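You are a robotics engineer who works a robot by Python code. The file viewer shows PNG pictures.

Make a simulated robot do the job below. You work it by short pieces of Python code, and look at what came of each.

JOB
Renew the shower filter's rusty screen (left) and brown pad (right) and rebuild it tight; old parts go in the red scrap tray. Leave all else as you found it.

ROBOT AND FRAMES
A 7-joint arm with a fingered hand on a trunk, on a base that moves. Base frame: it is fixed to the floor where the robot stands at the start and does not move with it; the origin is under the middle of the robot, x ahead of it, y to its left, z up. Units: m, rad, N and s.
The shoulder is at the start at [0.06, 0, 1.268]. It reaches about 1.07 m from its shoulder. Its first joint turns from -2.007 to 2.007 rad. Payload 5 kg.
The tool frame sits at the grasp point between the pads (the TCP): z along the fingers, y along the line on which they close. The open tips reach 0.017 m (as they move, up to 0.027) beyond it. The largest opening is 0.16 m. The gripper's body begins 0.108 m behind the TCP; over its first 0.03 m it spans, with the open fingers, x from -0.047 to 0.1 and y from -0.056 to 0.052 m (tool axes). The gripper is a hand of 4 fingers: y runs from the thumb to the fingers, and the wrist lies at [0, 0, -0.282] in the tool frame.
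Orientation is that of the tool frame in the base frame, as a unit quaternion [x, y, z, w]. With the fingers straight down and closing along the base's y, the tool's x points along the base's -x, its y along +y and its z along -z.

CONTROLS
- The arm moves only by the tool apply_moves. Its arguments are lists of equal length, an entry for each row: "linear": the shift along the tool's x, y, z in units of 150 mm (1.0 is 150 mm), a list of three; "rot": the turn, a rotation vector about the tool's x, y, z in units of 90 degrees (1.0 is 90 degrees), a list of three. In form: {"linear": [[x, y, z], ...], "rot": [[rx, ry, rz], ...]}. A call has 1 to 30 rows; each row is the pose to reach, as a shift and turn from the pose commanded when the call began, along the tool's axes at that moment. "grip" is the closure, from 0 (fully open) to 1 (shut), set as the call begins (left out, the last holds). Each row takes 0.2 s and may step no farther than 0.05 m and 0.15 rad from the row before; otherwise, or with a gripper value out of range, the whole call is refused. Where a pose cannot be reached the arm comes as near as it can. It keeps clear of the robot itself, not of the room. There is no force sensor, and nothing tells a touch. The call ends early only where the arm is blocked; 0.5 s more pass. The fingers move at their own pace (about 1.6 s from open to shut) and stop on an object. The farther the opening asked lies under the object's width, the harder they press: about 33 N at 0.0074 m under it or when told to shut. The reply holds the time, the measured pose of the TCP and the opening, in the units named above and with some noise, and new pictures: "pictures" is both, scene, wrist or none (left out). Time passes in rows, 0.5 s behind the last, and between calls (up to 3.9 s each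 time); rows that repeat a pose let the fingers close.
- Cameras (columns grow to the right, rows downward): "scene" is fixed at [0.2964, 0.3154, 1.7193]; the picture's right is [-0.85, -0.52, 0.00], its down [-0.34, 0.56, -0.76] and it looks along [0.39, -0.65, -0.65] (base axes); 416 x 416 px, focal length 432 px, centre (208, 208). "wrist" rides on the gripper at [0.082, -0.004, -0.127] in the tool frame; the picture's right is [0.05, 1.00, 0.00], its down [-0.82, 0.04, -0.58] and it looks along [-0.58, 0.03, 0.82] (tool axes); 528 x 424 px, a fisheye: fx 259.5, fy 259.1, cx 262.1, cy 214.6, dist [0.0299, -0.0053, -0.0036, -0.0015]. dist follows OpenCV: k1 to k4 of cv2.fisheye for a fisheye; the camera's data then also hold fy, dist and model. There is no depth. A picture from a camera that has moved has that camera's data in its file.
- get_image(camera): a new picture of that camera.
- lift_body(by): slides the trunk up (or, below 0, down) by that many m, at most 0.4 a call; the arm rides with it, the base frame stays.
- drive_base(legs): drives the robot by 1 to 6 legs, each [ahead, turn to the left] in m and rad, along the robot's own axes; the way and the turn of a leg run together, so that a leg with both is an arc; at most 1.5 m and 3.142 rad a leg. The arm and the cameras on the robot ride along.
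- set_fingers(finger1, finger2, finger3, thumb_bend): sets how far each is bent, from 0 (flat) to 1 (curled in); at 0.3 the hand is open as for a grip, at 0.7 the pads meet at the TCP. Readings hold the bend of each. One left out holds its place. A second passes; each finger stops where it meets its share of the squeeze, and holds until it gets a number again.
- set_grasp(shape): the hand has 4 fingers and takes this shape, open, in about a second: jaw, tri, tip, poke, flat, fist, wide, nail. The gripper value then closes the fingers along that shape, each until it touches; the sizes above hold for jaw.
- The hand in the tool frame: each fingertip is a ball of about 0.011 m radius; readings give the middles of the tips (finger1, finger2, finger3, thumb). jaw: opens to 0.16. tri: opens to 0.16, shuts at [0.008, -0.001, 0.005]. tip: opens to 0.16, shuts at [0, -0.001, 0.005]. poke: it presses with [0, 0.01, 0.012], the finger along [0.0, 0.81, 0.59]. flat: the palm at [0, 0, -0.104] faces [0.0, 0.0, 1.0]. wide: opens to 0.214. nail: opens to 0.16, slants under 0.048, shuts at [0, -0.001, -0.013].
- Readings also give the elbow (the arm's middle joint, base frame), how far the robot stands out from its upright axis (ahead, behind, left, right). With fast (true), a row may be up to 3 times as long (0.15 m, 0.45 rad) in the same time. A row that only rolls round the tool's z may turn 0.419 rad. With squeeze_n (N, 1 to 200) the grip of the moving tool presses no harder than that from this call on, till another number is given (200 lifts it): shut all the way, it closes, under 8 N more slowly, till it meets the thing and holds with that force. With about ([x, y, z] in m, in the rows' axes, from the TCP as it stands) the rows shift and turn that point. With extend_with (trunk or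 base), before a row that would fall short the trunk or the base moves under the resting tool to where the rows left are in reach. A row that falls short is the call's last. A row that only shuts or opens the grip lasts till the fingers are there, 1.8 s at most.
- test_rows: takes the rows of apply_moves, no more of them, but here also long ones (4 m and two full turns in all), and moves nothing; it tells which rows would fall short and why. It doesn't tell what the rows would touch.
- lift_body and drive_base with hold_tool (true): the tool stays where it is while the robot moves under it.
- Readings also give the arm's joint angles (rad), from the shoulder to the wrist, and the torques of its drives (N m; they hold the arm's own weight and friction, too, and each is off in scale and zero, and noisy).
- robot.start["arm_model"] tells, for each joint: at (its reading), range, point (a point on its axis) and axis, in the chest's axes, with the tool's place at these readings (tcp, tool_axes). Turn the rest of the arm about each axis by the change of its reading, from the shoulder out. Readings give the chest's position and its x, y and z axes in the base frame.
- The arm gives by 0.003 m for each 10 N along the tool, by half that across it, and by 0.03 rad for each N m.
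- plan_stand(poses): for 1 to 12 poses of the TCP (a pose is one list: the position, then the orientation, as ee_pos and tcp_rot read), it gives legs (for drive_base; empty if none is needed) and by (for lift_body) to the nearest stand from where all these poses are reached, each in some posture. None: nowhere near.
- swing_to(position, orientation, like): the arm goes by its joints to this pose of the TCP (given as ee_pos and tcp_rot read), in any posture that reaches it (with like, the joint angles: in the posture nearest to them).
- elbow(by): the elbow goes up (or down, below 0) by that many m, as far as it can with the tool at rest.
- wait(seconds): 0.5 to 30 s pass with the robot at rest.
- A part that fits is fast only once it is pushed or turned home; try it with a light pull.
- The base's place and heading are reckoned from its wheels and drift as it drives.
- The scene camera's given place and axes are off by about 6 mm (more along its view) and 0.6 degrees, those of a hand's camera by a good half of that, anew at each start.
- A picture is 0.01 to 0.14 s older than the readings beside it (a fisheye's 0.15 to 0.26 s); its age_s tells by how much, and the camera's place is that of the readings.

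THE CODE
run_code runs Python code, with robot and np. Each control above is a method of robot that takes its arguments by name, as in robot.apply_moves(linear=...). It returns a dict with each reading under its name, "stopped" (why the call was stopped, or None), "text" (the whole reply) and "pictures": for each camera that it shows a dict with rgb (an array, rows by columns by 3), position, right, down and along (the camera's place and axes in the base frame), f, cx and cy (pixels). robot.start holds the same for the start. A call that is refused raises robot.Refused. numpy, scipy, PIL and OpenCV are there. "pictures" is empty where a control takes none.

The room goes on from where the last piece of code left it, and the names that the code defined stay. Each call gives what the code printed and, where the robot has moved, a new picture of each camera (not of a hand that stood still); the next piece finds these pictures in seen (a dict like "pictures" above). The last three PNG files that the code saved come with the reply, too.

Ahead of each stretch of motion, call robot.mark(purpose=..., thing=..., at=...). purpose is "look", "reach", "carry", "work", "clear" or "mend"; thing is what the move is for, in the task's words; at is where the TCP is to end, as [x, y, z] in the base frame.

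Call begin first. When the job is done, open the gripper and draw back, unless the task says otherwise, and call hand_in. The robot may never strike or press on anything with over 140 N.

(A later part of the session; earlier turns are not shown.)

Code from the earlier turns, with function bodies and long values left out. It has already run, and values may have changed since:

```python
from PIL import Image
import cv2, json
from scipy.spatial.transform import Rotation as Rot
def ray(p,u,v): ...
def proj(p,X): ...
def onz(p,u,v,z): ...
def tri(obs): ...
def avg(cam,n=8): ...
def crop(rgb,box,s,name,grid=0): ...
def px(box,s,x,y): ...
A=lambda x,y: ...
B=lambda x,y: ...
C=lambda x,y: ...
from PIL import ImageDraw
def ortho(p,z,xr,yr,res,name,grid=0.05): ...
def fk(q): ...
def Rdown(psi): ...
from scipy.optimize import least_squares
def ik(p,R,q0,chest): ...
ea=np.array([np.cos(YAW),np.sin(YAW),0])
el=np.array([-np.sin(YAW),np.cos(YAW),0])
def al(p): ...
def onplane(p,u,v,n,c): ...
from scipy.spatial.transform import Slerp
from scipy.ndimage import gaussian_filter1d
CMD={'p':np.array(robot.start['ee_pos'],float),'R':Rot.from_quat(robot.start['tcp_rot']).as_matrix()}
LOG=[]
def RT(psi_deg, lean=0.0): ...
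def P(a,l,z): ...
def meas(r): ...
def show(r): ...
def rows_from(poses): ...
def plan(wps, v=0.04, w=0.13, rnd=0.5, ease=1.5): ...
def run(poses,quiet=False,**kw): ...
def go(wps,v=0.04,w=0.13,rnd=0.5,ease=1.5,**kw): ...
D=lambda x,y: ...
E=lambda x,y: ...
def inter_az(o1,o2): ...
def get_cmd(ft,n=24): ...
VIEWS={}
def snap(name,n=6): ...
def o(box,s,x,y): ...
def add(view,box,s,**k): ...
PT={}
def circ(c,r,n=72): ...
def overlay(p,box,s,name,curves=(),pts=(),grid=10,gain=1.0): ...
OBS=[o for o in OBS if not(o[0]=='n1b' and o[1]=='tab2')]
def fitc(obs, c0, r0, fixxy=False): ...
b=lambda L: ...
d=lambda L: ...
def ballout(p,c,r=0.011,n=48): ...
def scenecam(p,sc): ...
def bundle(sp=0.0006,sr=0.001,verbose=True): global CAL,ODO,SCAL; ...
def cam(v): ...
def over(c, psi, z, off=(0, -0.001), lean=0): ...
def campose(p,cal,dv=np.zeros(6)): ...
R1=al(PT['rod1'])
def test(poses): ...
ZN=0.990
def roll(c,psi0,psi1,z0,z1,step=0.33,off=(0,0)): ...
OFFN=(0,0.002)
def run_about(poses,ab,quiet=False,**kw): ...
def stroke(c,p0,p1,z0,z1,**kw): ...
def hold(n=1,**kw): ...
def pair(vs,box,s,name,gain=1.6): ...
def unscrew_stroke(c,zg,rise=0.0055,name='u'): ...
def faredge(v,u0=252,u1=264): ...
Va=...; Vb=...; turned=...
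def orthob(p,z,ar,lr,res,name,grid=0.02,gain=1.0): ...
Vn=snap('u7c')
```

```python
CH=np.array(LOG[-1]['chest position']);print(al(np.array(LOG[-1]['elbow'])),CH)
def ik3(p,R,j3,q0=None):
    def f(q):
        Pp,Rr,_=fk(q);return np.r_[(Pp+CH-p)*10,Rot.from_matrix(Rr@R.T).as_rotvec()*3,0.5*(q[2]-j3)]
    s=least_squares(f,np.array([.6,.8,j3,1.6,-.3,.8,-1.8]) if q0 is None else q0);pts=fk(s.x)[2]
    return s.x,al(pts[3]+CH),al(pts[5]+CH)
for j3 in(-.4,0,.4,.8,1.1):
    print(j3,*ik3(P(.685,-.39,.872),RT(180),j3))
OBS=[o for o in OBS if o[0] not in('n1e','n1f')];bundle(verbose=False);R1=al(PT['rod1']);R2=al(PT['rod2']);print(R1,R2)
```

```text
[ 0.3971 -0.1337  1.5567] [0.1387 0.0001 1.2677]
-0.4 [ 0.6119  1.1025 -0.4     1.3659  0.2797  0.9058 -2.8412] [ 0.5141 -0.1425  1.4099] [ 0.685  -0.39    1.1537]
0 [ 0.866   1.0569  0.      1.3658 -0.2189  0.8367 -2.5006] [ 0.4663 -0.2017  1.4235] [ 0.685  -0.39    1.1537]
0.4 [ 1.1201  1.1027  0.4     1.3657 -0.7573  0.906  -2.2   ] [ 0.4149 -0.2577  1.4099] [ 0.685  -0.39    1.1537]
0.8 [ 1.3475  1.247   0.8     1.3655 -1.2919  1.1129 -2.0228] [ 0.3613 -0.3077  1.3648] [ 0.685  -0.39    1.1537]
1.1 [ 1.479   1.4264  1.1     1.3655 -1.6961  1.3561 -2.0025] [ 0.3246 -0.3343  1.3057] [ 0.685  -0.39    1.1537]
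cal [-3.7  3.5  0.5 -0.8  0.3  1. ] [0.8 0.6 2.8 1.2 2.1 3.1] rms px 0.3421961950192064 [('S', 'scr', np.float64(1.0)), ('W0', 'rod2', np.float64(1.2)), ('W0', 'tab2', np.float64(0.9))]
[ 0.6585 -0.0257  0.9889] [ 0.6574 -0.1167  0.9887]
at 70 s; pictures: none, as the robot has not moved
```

```python
def plan(wps,v=0.04,w=0.14,rnd=0.5,ease=1.5,settle=0):
    ps=[CMD['p']];Rs=[CMD['R']];T=[0.]
    for wp in wps:
        vv=wp[2] if len(wp)>2 else v
        d=max(np.linalg.norm(wp[0]-ps[-1])/vv,np.linalg.norm(Rot.from_matrix(Rs[-1].T@wp[1]).as_rotvec())/w,1e-3)
        ps.append(np.array(wp[0],float));Rs.append(wp[1]);T.append(T[-1]+d)
    ps=np.array(ps);T=np.array(T);sl=Slerp(T,Rot.from_matrix(np.array(Rs)))
    e0=min(ease,T[-1]);e1=min(ease+settle,T[-1]);n=int(np.ceil(T[-1]+(e0+e1)/2-1e-6))
    tt=np.linspace(0,n,n*20+1);sp=np.minimum(1,np.minimum(tt/max(e0,1e-6),(n-tt)/max(e1,1e-6))+1e-6);s=np.r_[0,np.cumsum((sp[1:]+sp[:-1])/2)];s=np.clip(s/s[-1]*T[-1],0,T[-1])
    pp=np.stack([np.interp(s,T,ps[:,i]) for i in range(3)],1)
    if rnd>0 and len(wps)>1:
        m=int(rnd*20*4)+1
        if len(pp)>m+1: pp=gaussian_filter1d(np.r_[2*pp[0]-pp[m:0:-1],pp,2*pp[-1]-pp[-2:-m-2:-1]],rnd*20,axis=0)[m:-m]
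    out=[(pp[i*20],sl(s[i*20]).as_matrix()) for i in range(1,n+1)];out[-1]=(ps[-1],Rs[-1])
    return out
def go(wps,v=0.04,w=0.14,rnd=0.5,ease=1.5,settle=0,still=False,**kw):
    poses=plan(wps,v,w,rnd,ease,settle)
    if still: poses.append(poses[-1])   # lets the hand camera's late picture catch up
    return run(poses,**kw)
NUT1=(0.685,-0.39)
robot.mark(purpose='carry',thing='left nut',at=P(*NUT1,0.871).tolist())
r=go([over(R1,275,1.022,OFFN)+(0.012,),(P(.66,-.06,1.04),RT(262)),(P(.665,-.22,1.03),RT(218)),over(NUT1,180,0.93,OFFN),over(NUT1,180,0.895,OFFN)+(0.02,)],still=True)
V=snap('m1');crop(V['rgb'],(100,0,528,330),2.7,'a.png',20)
```

```text
t 73.8 stopped None alz [ 0.6848 -0.3917  0.8948] err mm [-0.223   0.3203 -0.2   ] rot err [ 0.0021  0.0018 -0.0008] w 0.0225
  q [1.094, 1.054, 0.361, 1.374, -0.696, 0.929, -2.248] tau [0.02, -30.8, 3.21, -8.69, 0.05, -0.05, 0.13]
  bend [0.67, 0.62, 0.67, 0.64] tips [[0.0297, 0.0163, 0.0049], [0.0, 0.026, 0.0061], [-0.0303, 0.0178, 0.0051], [0.0005, -0.0231, 0.0038]]
m1 cam in cmd frame [ 0.0816 -0.0033 -0.1277] rot [ 0.0036  0.0028 -0.0042]
at 74 s; pictures: scene, wrist, a.png
```

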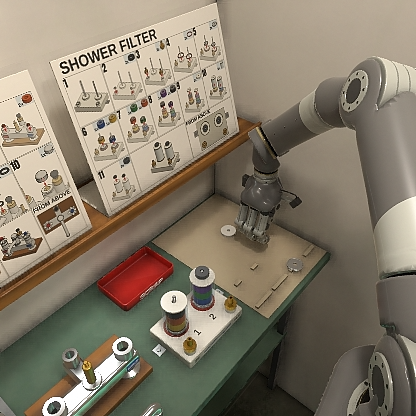

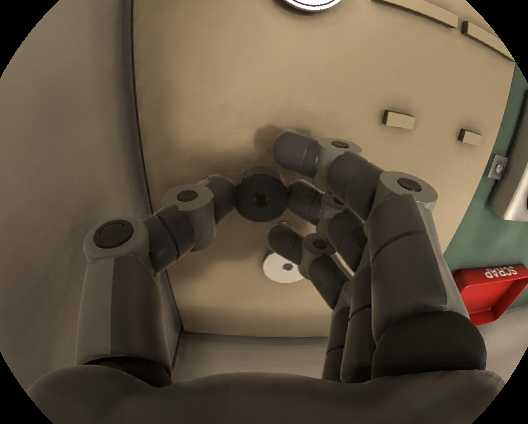

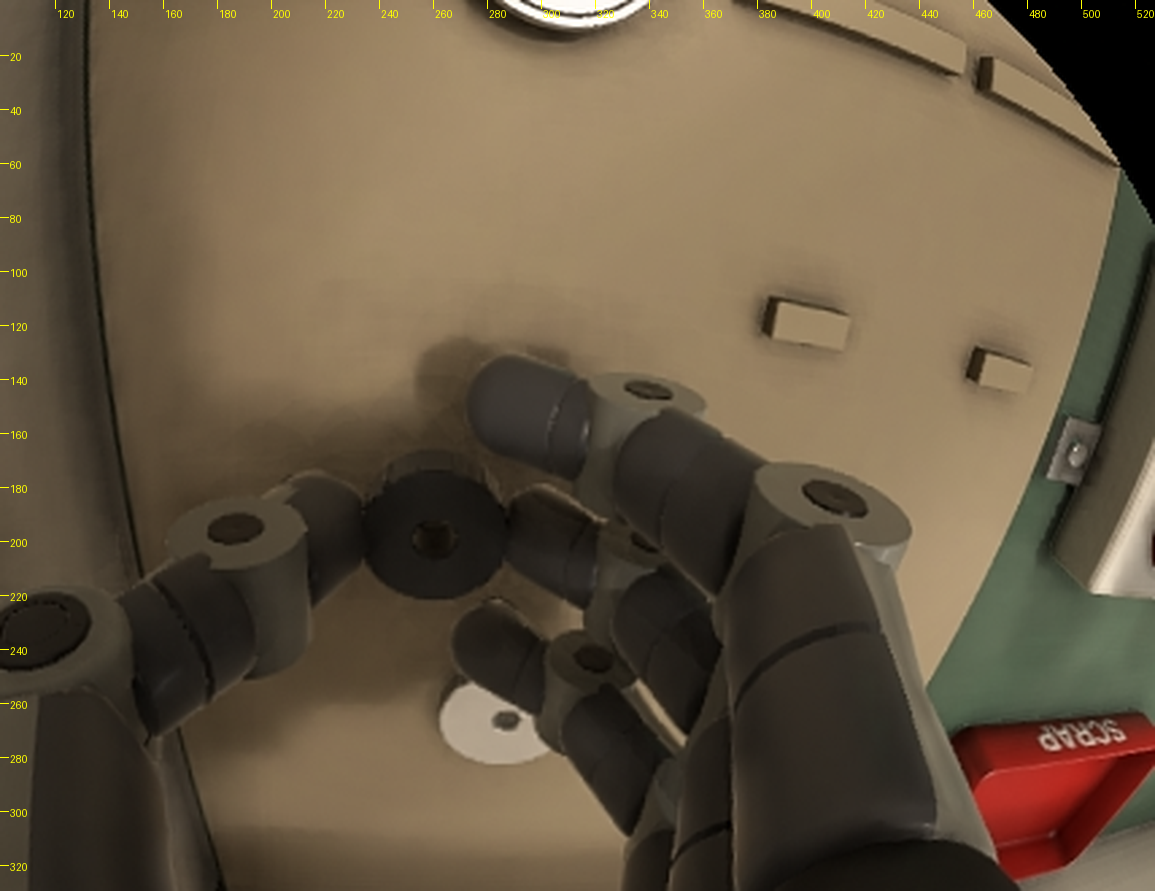

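```python
add('m1',(100,0),2.7,pad=(506,720),rA=(812,326),rB=(1005,372),tab2=(1077,454))
bundle(verbose=False)
for k in PT: print(k,al(PT[k]))
R1=al(PT['rod1']);R2=al(PT['rod2'])
r=go([over(NUT1,180,0.871,OFFN)],v=0.012,still=True)
V=snap('m2');pair([VIEWS['m1'],V],(215,135,305,235),7,'a.png',2.2)
```

```text
cal [-4.2  2.9 -0.2 -0.9 -0.9 -3.5] [0.7 0.5 2.8 1.2 2.  2.4] rms px 0.3675836761340121 [('S', 'scr', np.float64(1.0)), ('W0', 'rod2', np.float64(1.2)), ('W0', 'tab2', np.float64(1.2))]
nip1 [ 0.5945 -0.0001  0.9251]
nip2 [ 0.5933 -0.1405  0.9249]
rod1 [ 0.6584 -0.0254  0.9912]
rod2 [ 0.6577 -0.1158  0.991 ]
tab1 [0.6587 0.0335 0.8578]
matFL [ 0.5201 -0.1915  0.8551]
matFR [ 0.5184 -0.4766  0.8549]
pad [ 0.7724 -0.3624  0.8649]
rA [ 0.6369 -0.2996  0.8631]
rB [ 0.6368 -0.2292  0.8629]
scr [ 0.5573 -0.3711  0.8656]
tab2 [ 0.6576 -0.1745  0.8581]
t 75.3 stopped None alz [ 0.6866 -0.3922  0.8737] err mm [ 1.5801 -0.2077  2.7   ] rot err [-0.002   0.0002 -0.0048] w 0.0228
  q [1.089, 1.098, 0.353, 1.354, -0.696, 0.901, -2.239] tau [0.65, -27.2, 3.17, -8.12, 0.12, -0.25, 0.08]
  bend [0.67, 0.62, 0.67, 0.64] tips [[0.0297, 0.0163, 0.0049], [0.0, 0.026, 0.0061], [-0.0303, 0.0178, 0.0051], [0.0006, -0.0239, 0.0044]]
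m2 cam in cmd frame [ 0.0813 -0.0043 -0.1301] rot [ 0.0014  0.0027 -0.0045]
at 75 s; pictures: scene, wrist, a.png
```

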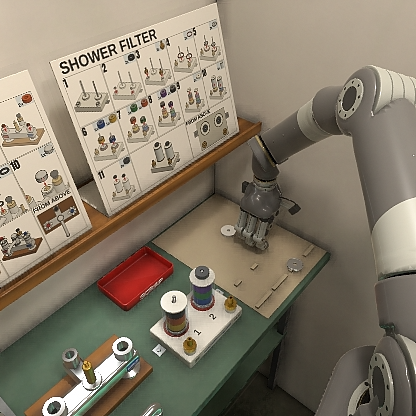

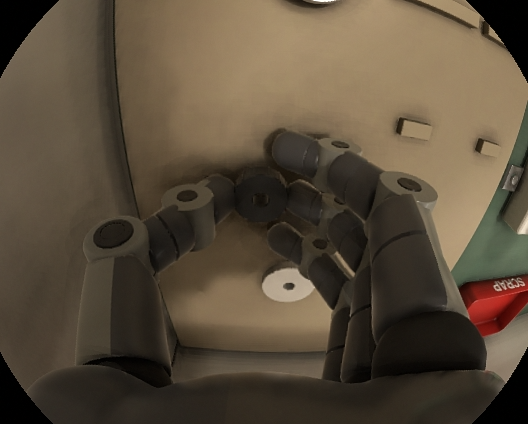

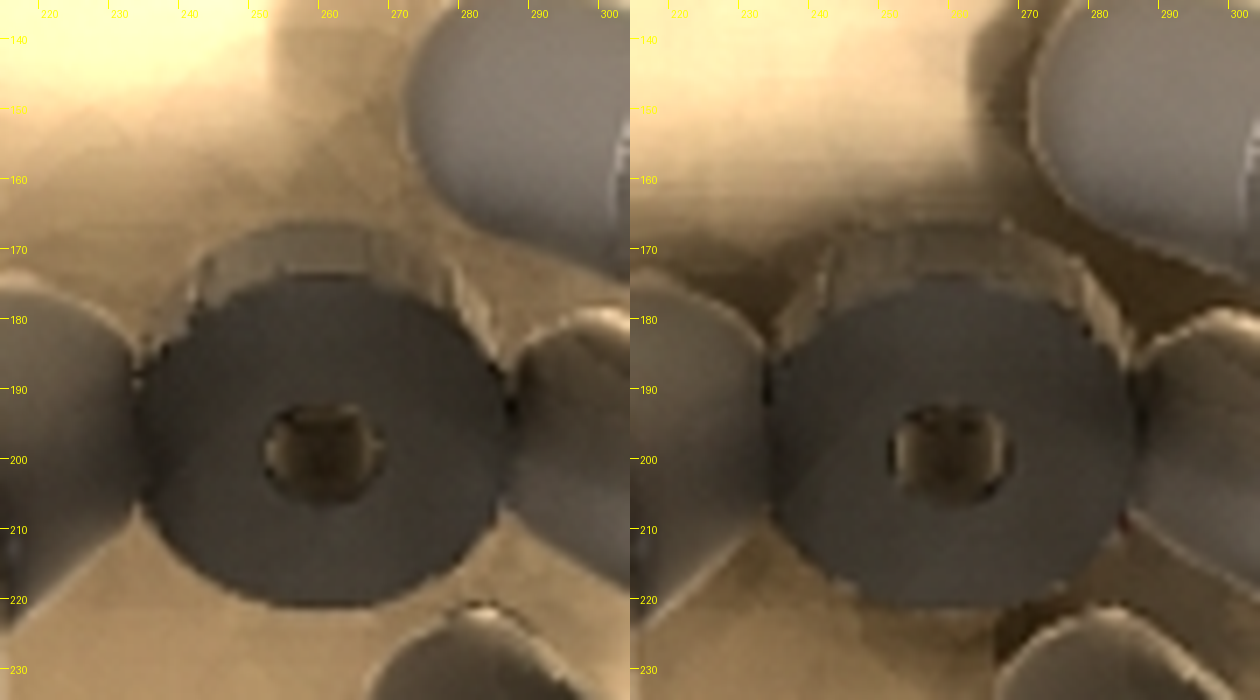

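```python
ZM=0.8555
robot.mark(purpose='clear',thing='left nut',at=P(*NUT1,0.91).tolist())
r=run([over(NUT1,180,0.873,OFFN),over(NUT1,180,0.875,OFFN),over(NUT1,180,0.89,OFFN),over(NUT1,180,0.91,OFFN)],grip=0.66,quiet=True)
V=snap('m3');crop(V['rgb']*1.6,(180,100,350,280),5,'a.png',10)
robot.mark(purpose='reach',thing='left bowl',at=P(R1[0],R1[1],0.964).tolist())
r=go([(P(.675,-.36,.97),RT(172)),(P(.66,-.22,1.035),RT(140)),(P(.658,-.06,1.04),RT(100)),over(R1,90,1.015,(0,0.001))+(0.025,)],grip=0.48,still=True)
V=snap('b1a');crop(V['rgb']*1.2,(180,80,350,280),5,'b.png',10)
```

```text
m3 cam in cmd frame [ 0.0822 -0.0033 -0.1278] rot [ 0.0065  0.0027 -0.0029]
t 79.7 stopped None alz [ 0.6583 -0.0247  1.0147] err mm [ 0.9061  0.7765 -0.3   ] rot err [ 0.0028 -0.0002  0.0007] w 0.0829
  q [0.414, 0.469, 0.159, 2.068, -0.312, 0.712, -0.194] tau [0.37, -21.0, 0.72, -7.91, 0.18, -0.01, 0.0]
  bend [0.49, 0.49, 0.49, 0.49] tips [[0.0302, 0.0519, 0.0061], [-0.0006, 0.0517, 0.007], [-0.0299, 0.0521, 0.007], [-0.0005, -0.0539, 0.0042]]
b1a cam in cmd frame [ 0.0816 -0.0044 -0.1273] rot [ 0.0014 -0.004   0.0016]
at 80 s; pictures: scene, wrist, a.png, b.png
```

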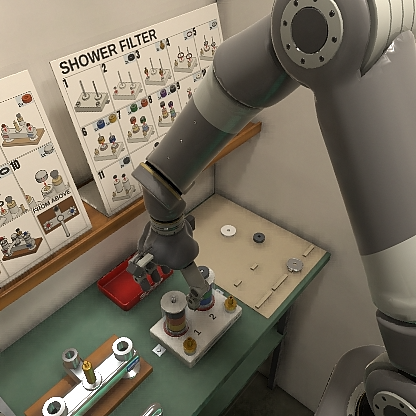

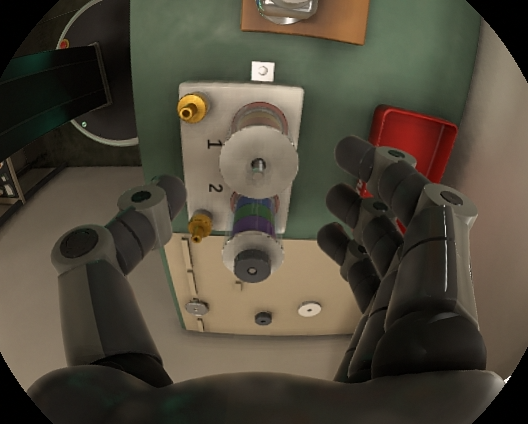

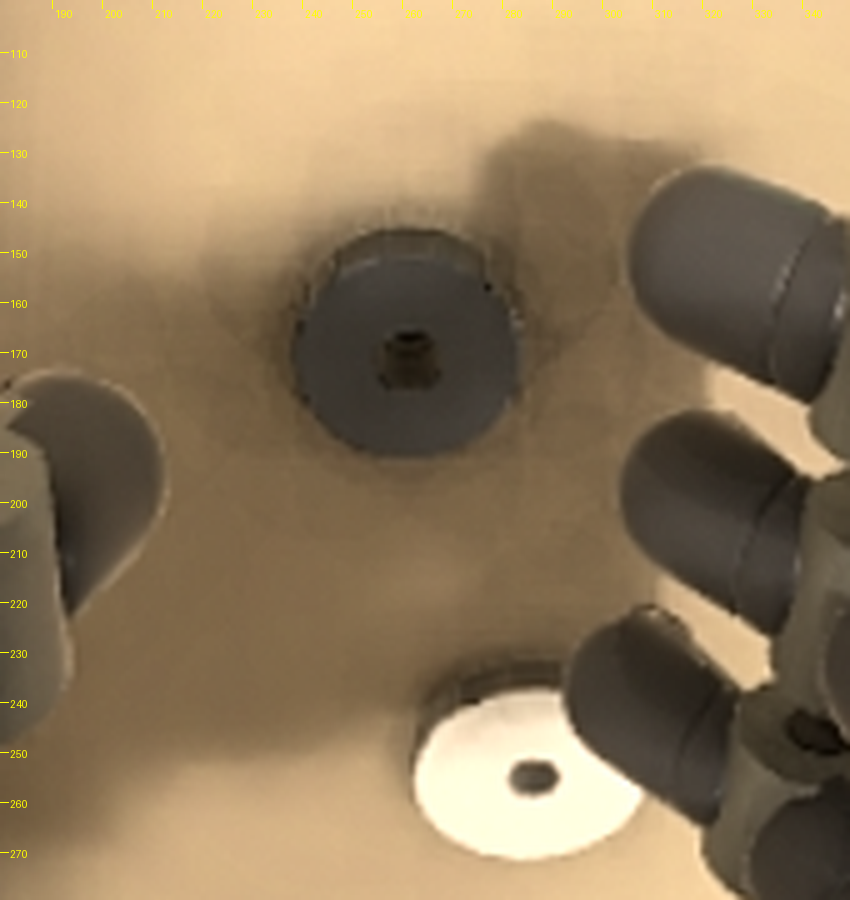

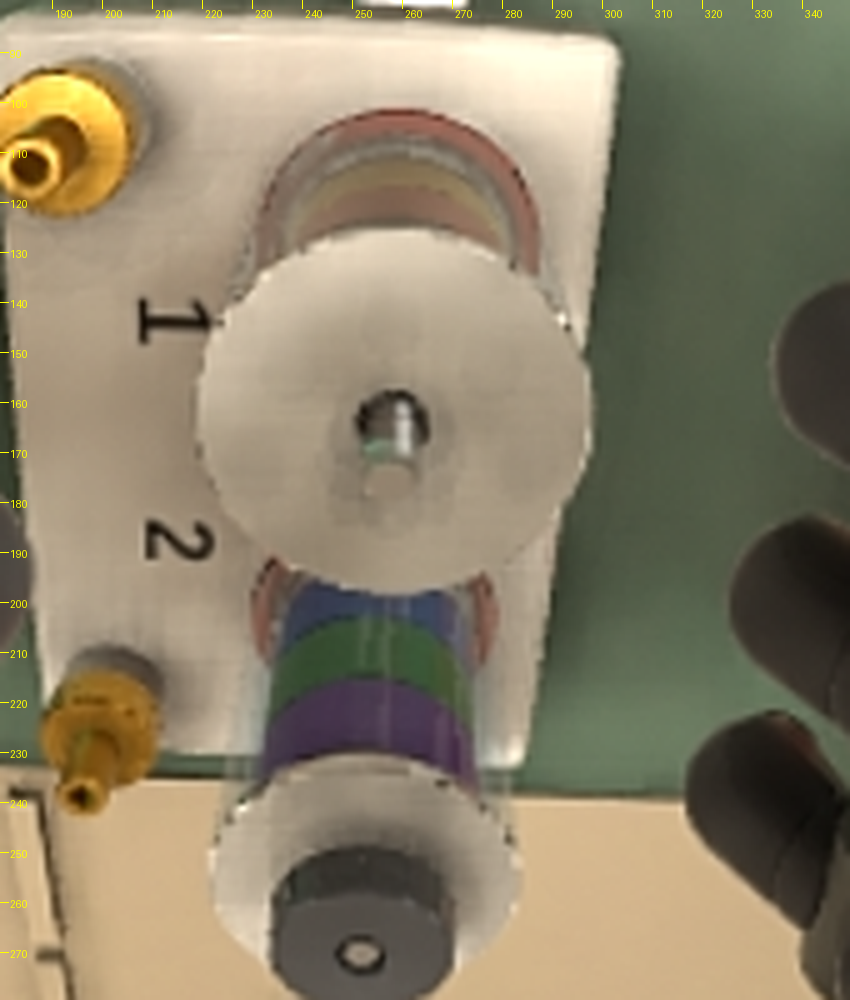

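```python
add('b1a',(180,80),5,rod1=(390,478),rod2=(360,955),nip1=(31,168),nip2=(82,797));add('m3',(180,100),5,pad=(534,777),nutm=(408,361))
bundle(verbose=False);R1=al(PT['rod1']);R2=al(PT['rod2']);print(R1,R2)
p=cam('b1a');print('rod in tool',p['tR'].T@(PT['rod1']-p['tp']))
ZB=0.963
r=go([over(R1,90,ZB,(0,0.001))],v=0.025,quiet=True)
robot.mark(purpose='work',thing='left bowl: grip and lift off',at=P(R1[0],R1[1],1.10).tolist())
r=hold(3,grip=1.0,squeeze_n=25);V=snap('b1b');crop(V['rgb']*1.2,(180,100,350,280),6,'a.png',10)
```

```text
cal [-4.6  2.7 -0.3 -1.  -0.4 -5.3] [0.7 0.5 2.8 1.2 1.9 2.2] rms px 0.3650019928500517 [('S', 'scr', np.float64(1.0)), ('W0', 'rod2', np.float64(1.2)), ('W0', 'tab2', np.float64(1.2))]
[ 0.6581 -0.0252  0.9912] [ 0.6574 -0.1155  0.9912]
rod in tool [0.0015 0.0002 0.0244]
t 83.1 stopped None alz [ 0.6588 -0.0257  0.963 ] err mm [ 1.6598 -0.4869  0.    ] rot err [ 0.0013 -0.0015 -0.0021] w 0.0408
  q [0.393, 0.579, 0.134, 2.068, -0.304, 0.583, -0.138] tau [0.29, -20.86, 0.72, -6.1, 0.15, 0.19, 0.12]
  bend [0.64, 0.56, 0.65, 0.57] tips [[0.0301, 0.021, 0.0068], [0.0002, 0.0396, 0.0072], [-0.0294, 0.0216, 0.0064], [-0.0001, -0.0405, 0.005]]
b1b cam in cmd frame [ 0.0816 -0.0037 -0.1285] rot [ 0.0035 -0.0026  0.0002]
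at 83 s; pictures: scene, wrist, a.png
```

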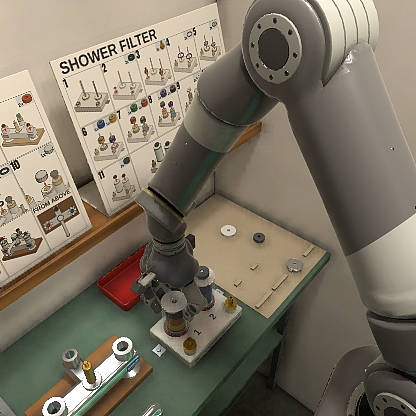

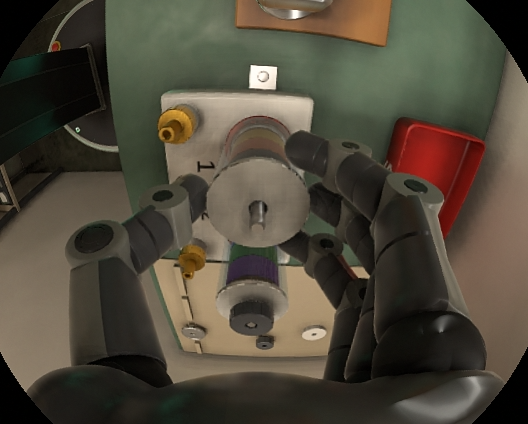

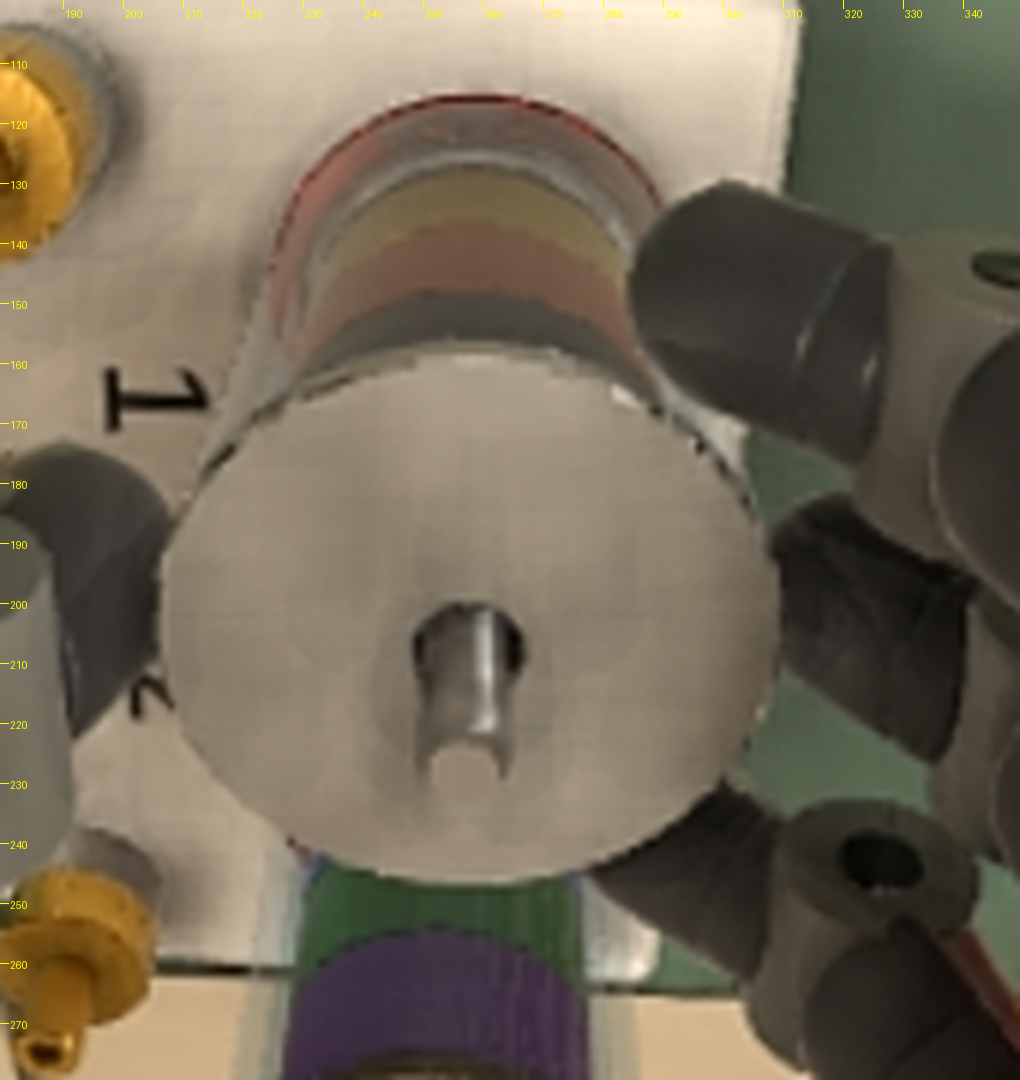

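```python
add('b1b',(180,100),6,rod1=(464,776),nip2=(45,1052))
r=go([over(R1,90,ZB+.03,(0,0.001))],v=0.012);V=snap('b1c');crop(V['rgb']*1.2,(180,90,350,270),6,'a.png',10)
S=avg('scene',6);crop(S['rgb'],(140,250,240,350),9,'b.png',10)
```

```text
t 84.4 stopped None alz [ 0.6572 -0.0259  0.9924] err mm [ 0.0635 -0.6351 -0.6   ] rot err [ 0.0013 -0.0015 -0.0021] w 0.0388
  q [0.403, 0.513, 0.148, 2.073, -0.305, 0.654, -0.173] tau [0.81, -20.8, -0.21, -7.95, 0.07, 0.06, -0.02]
  bend [0.63, 0.57, 0.7, 0.57] tips [[0.0305, 0.0241, 0.0064], [0.0004, 0.0367, 0.0058], [-0.0303, 0.01, 0.0064], [-0.0003, -0.0367, 0.0049]]
b1c cam in cmd frame [ 0.0814 -0.0043 -0.127 ] rot [ 0.0016 -0.0008 -0.0013]
at 84 s; pictures: scene, wrist, a.png, b.png
```

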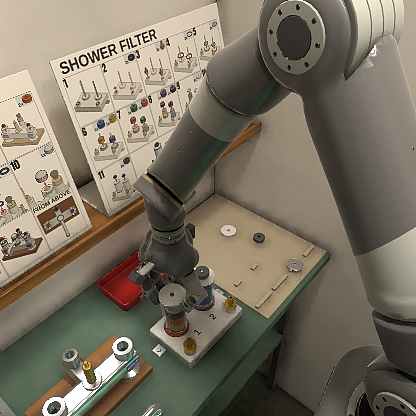

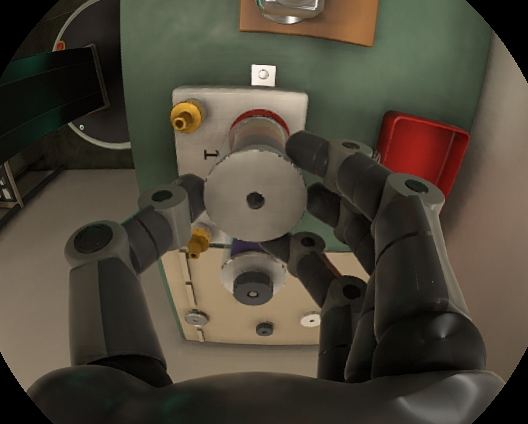

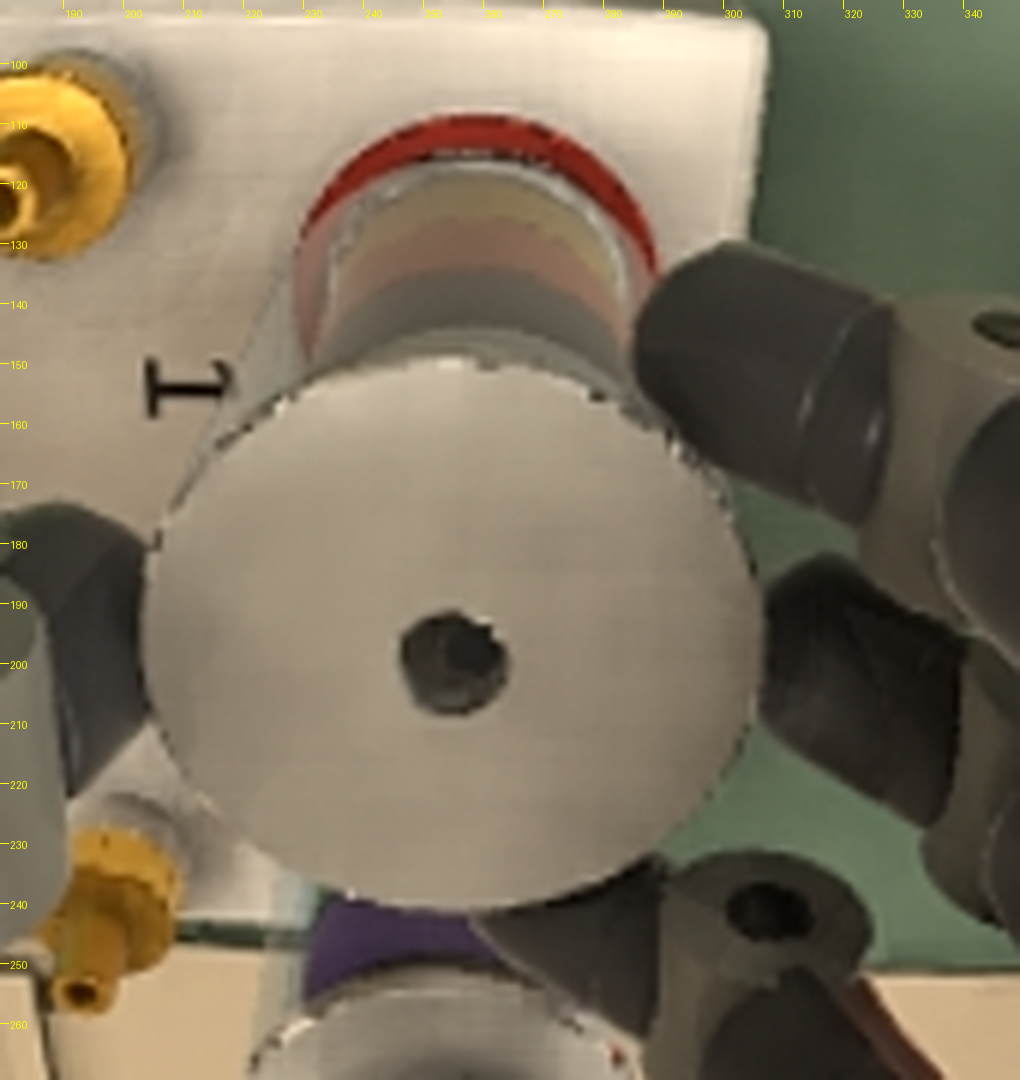

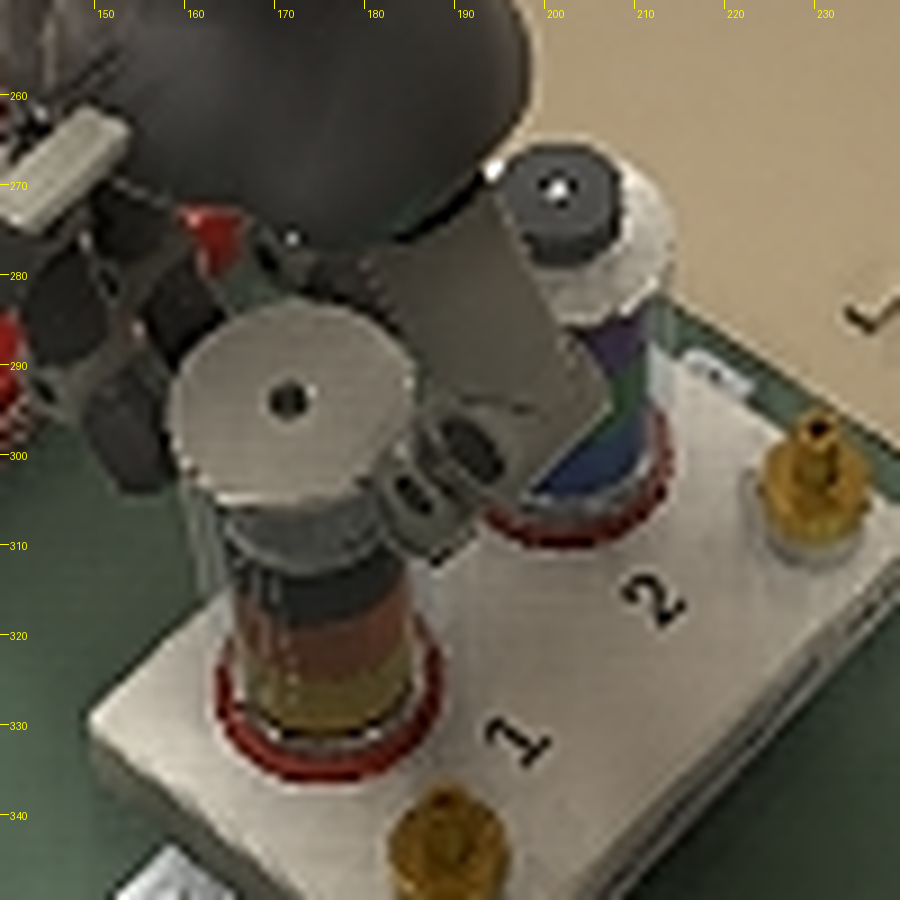

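```python
Sc=cam('S')
X,e=tri([(Sc,)+px((140,250),9,288,401),(cam('b1c'),)+px((180,90),6,454,662)]);print(al(X),e)
p=cam('b1c');print('tool',p['tR'].T@(X-p['tp']))
def fitcircle3(p,uvs,r,X0,tilt=False):
    # circle of known radius seen in one view
    def f(x):
        n=Rot.from_rotvec([x[3],x[4],0]).apply([0,0,1.]) if tilt else np.array([0,0,1.])
        out=[]
        for uv in uvs:
            o,d=ray(p,*uv);Y=o+d*((x[:3]-o)@n)/(d@n);out.append(np.linalg.norm(Y-x[:3])-r)
        return np.r_[out,x[3:]*1e-5]
    s=least_squares(f,np.r_[X0,0,0],x_scale=.001);return s.x[:3],s.x[3:],np.std(s.fun)
for v,box,L in(('b1b',(180,100),[(158,620),(779,625),(470,882),(470,352),(230,460),(715,455),(240,800),(720,775)]),('b1c',(180,90),[(141,635),(767,635),(455,911),(455,360),(220,445),(690,455),(225,815),(690,822)])):
    p=cam(v);c,t,e=fitcircle3(p,[px(box,6,*q) for q in L],.028,p['tp']+[0,0,.01],True);print(v,al(c),p['tR'].T@(c-p['tp']),t,e)
    c,t,e=fitcircle3(p,[px(box,6,*q) for q in L],.028,p['tp']+[0,0,.01],False);print(v,al(c),p['tR'].T@(c-p['tp']),t,e)
```

```text
[ 0.6562 -0.0194  1.0043] [0.0007501584375400175, 0.0007501584375400103]
tool [ 0.0059 -0.0009 -0.0113]
b1b [ 0.6581 -0.0251  0.9744] [ 0.0003  0.001  -0.0111] [-0.0178  0.0404] 0.00016021318752380023
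b1b [ 0.6579 -0.0247  0.9751] [ 0.0006  0.0008 -0.0119] [0. 0.] 0.0003028129105263976
b1c [ 0.6562 -0.0209  1.0032] [ 0.0045 -0.0009 -0.0102] [-0.0558 -0.026 ] 9.4468346884486e-05
b1c [ 0.6564 -0.0202  1.0049] [ 0.0052 -0.0007 -0.0118] [0. 0.] 0.0003394464143471283
at 84 s; pictures: none, as the robot has not moved
```

```python
BOWL1=(0.597,-0.221)
robot.mark(purpose='carry',thing='left bowl',at=P(*BOWL1,0.935).tolist())
OB=(0.001,0.0)
r=go([over(R1,90,1.085,OB)+(0.02,),(P(.655,-.04,1.10),RT(90)),(P(.61,-.19,1.095),RT(90)),over(BOWL1,90,1.05,OB),over(BOWL1,90,0.95,OB)+(0.03,)],still=True)
V=snap('b1d');crop(V['rgb']*1.3,(170,0,370,270),4,'a.png',10)
S=avg('scene',6);crop(S['rgb'],(150,230,290,350),8,'b.png',10)
```

```text
t 88.0 stopped None alz [ 0.5973 -0.2212  0.9488] err mm [ 0.3157  0.7614 -1.2   ] rot err [ 0.0028 -0.0002 -0.0021] w 0.0376
  q [0.775, 0.618, 0.068, 2.039, -0.232, 0.567, -0.632] tau [0.47, -23.13, -0.51, -7.08, 0.26, -0.02, 0.13]
  bend [0.63, 0.57, 0.7, 0.57] tips [[0.0302, 0.0245, 0.0055], [0.0004, 0.0367, 0.0058], [-0.03, 0.0101, 0.0071], [0.0, -0.0368, 0.0032]]
b1d cam in cmd frame [ 0.0824 -0.0043 -0.1264] rot [ 0.0013 -0.0022  0.0015]
at 88 s; pictures: scene, wrist, a.png, b.png
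```

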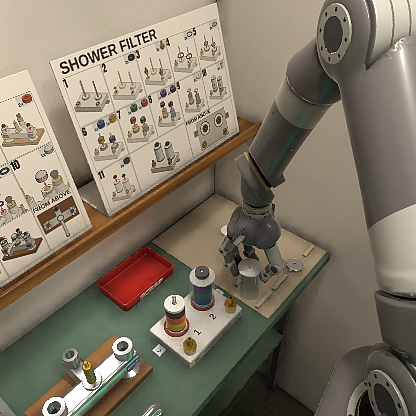

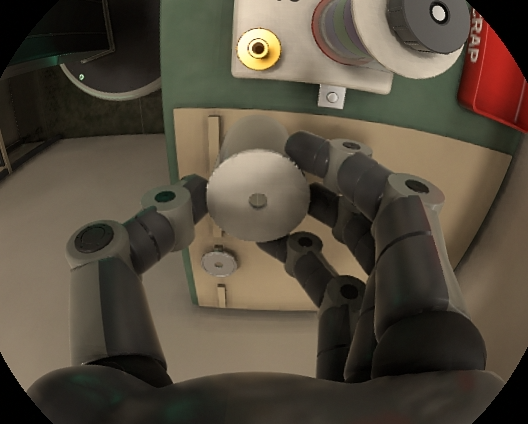

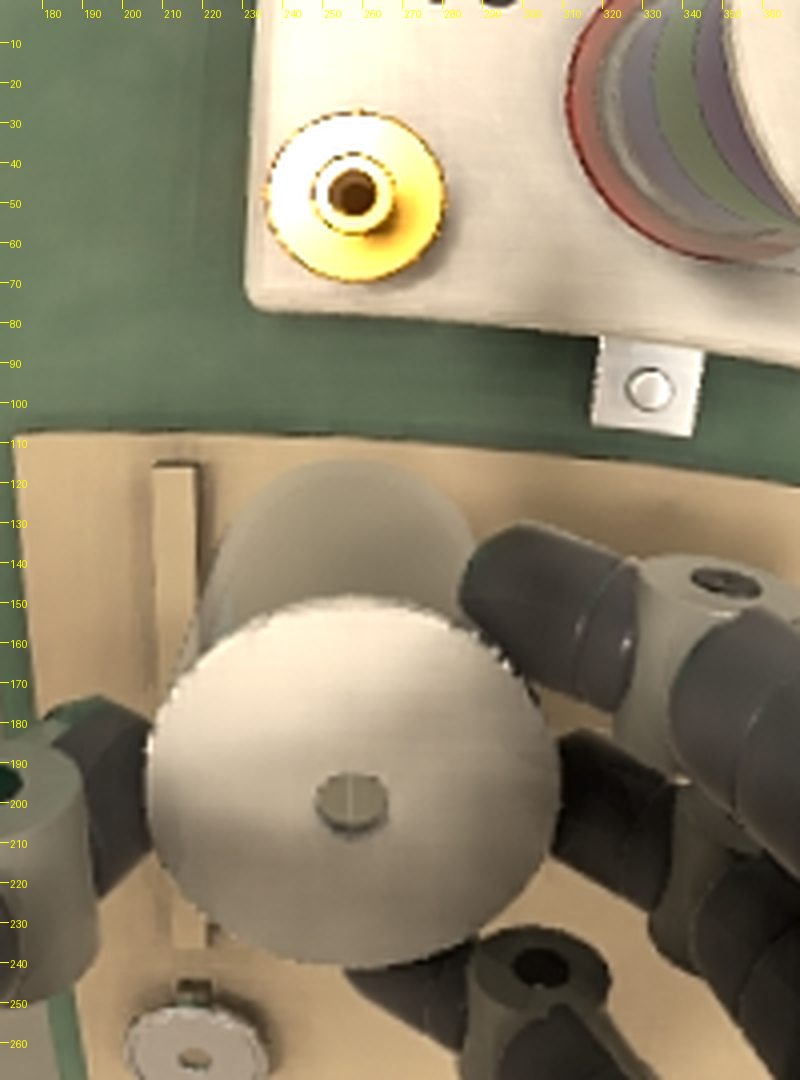

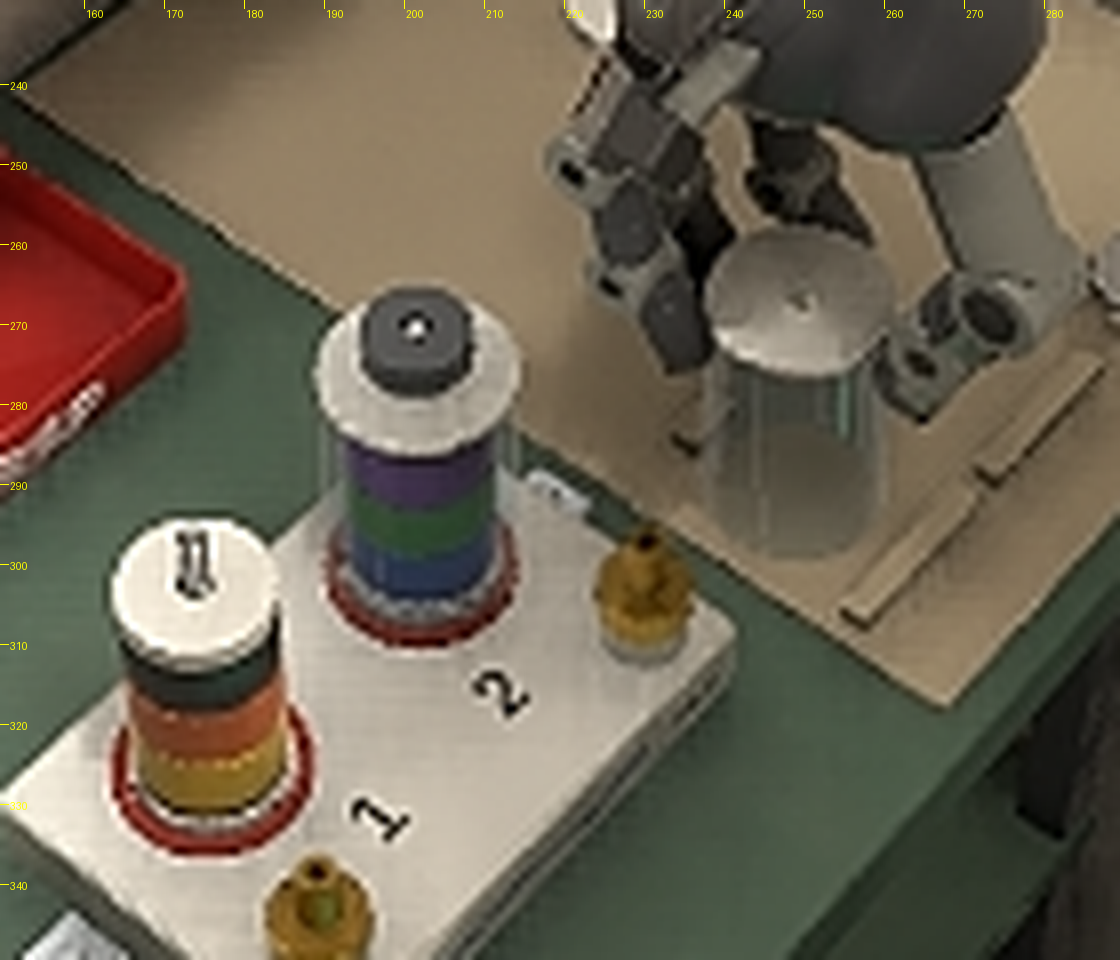

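```python
add('b1d',(170,0),4,nip2=(352,192),tab2=(650,388),matFL=(13,432),scr=(195,1058))
crop(V['rgb'],(415,0,465,40),12,'c.png',10)
r=go([over(BOWL1,90,0.934,OB)],v=0.008)
robot.mark(purpose='clear',thing='left bowl',at=P(*BOWL1,1.0).tolist())
r=hold(1,grip=0.52,quiet=True)
robot.mark(purpose='reach',thing='black cartridge with the white pad',at=P(R1[0],R1[1],0.955).tolist())
r=go([over(BOWL1,90,0.985,OB)+(0.025,),(P(.61,-.195,1.035),RT(90)),(P(.652,-.06,1.04),RT(90)),over(R1,90,1.0,(0,0))+(0.025,)],still=True)
V=snap('k1a');crop(V['rgb']*1.1,(180,90,350,270),6,'a.png',10)
S=avg('scene',6);crop(S['rgb'],(150,230,290,350),8,'b.png',10)
```

```text
t 89.1 stopped None alz [ 0.5967 -0.2227  0.9362] err mm [-0.2585 -0.7454  2.2   ] rot err [ 0.0013 -0.0015 -0.0021] w 0.0377
  q [0.773, 0.649, 0.065, 2.035, -0.227, 0.532, -0.623] tau [0.81, -21.35, 0.83, -5.87, 0.26, -0.24, 0.0]
  bend [0.64, 0.57, 0.7, 0.57] tips [[0.0302, 0.0245, 0.0055], [0.0004, 0.0367, 0.0058], [-0.03, 0.0101, 0.0071], [0.0, -0.0368, 0.0032]]
t 93.2 stopped None alz [ 0.6594 -0.0253  0.9998] err mm [ 1.3051 -0.0825 -0.2   ] rot err [ 0.0013 -0.0015  0.0007] w 0.077
  q [0.367, 0.497, 0.108, 2.068, -0.272, 0.675, -0.209] tau [0.29, -21.1, 0.25, -7.39, 0.28, -0.14, -0.07]
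  bend [0.51, 0.51, 0.51, 0.51] tips [[0.0302, 0.0494, 0.0058], [0.0, 0.0495, 0.0065], [-0.03, 0.0491, 0.0071], [-0.0003, -0.0506, 0.0041]]
k1a cam in cmd frame [ 0.0823 -0.0041 -0.1261] rot [ 0.0036 -0.0034  0.    ]
at 93 s; pictures: scene, wrist, c.png, a.png, b.png
```

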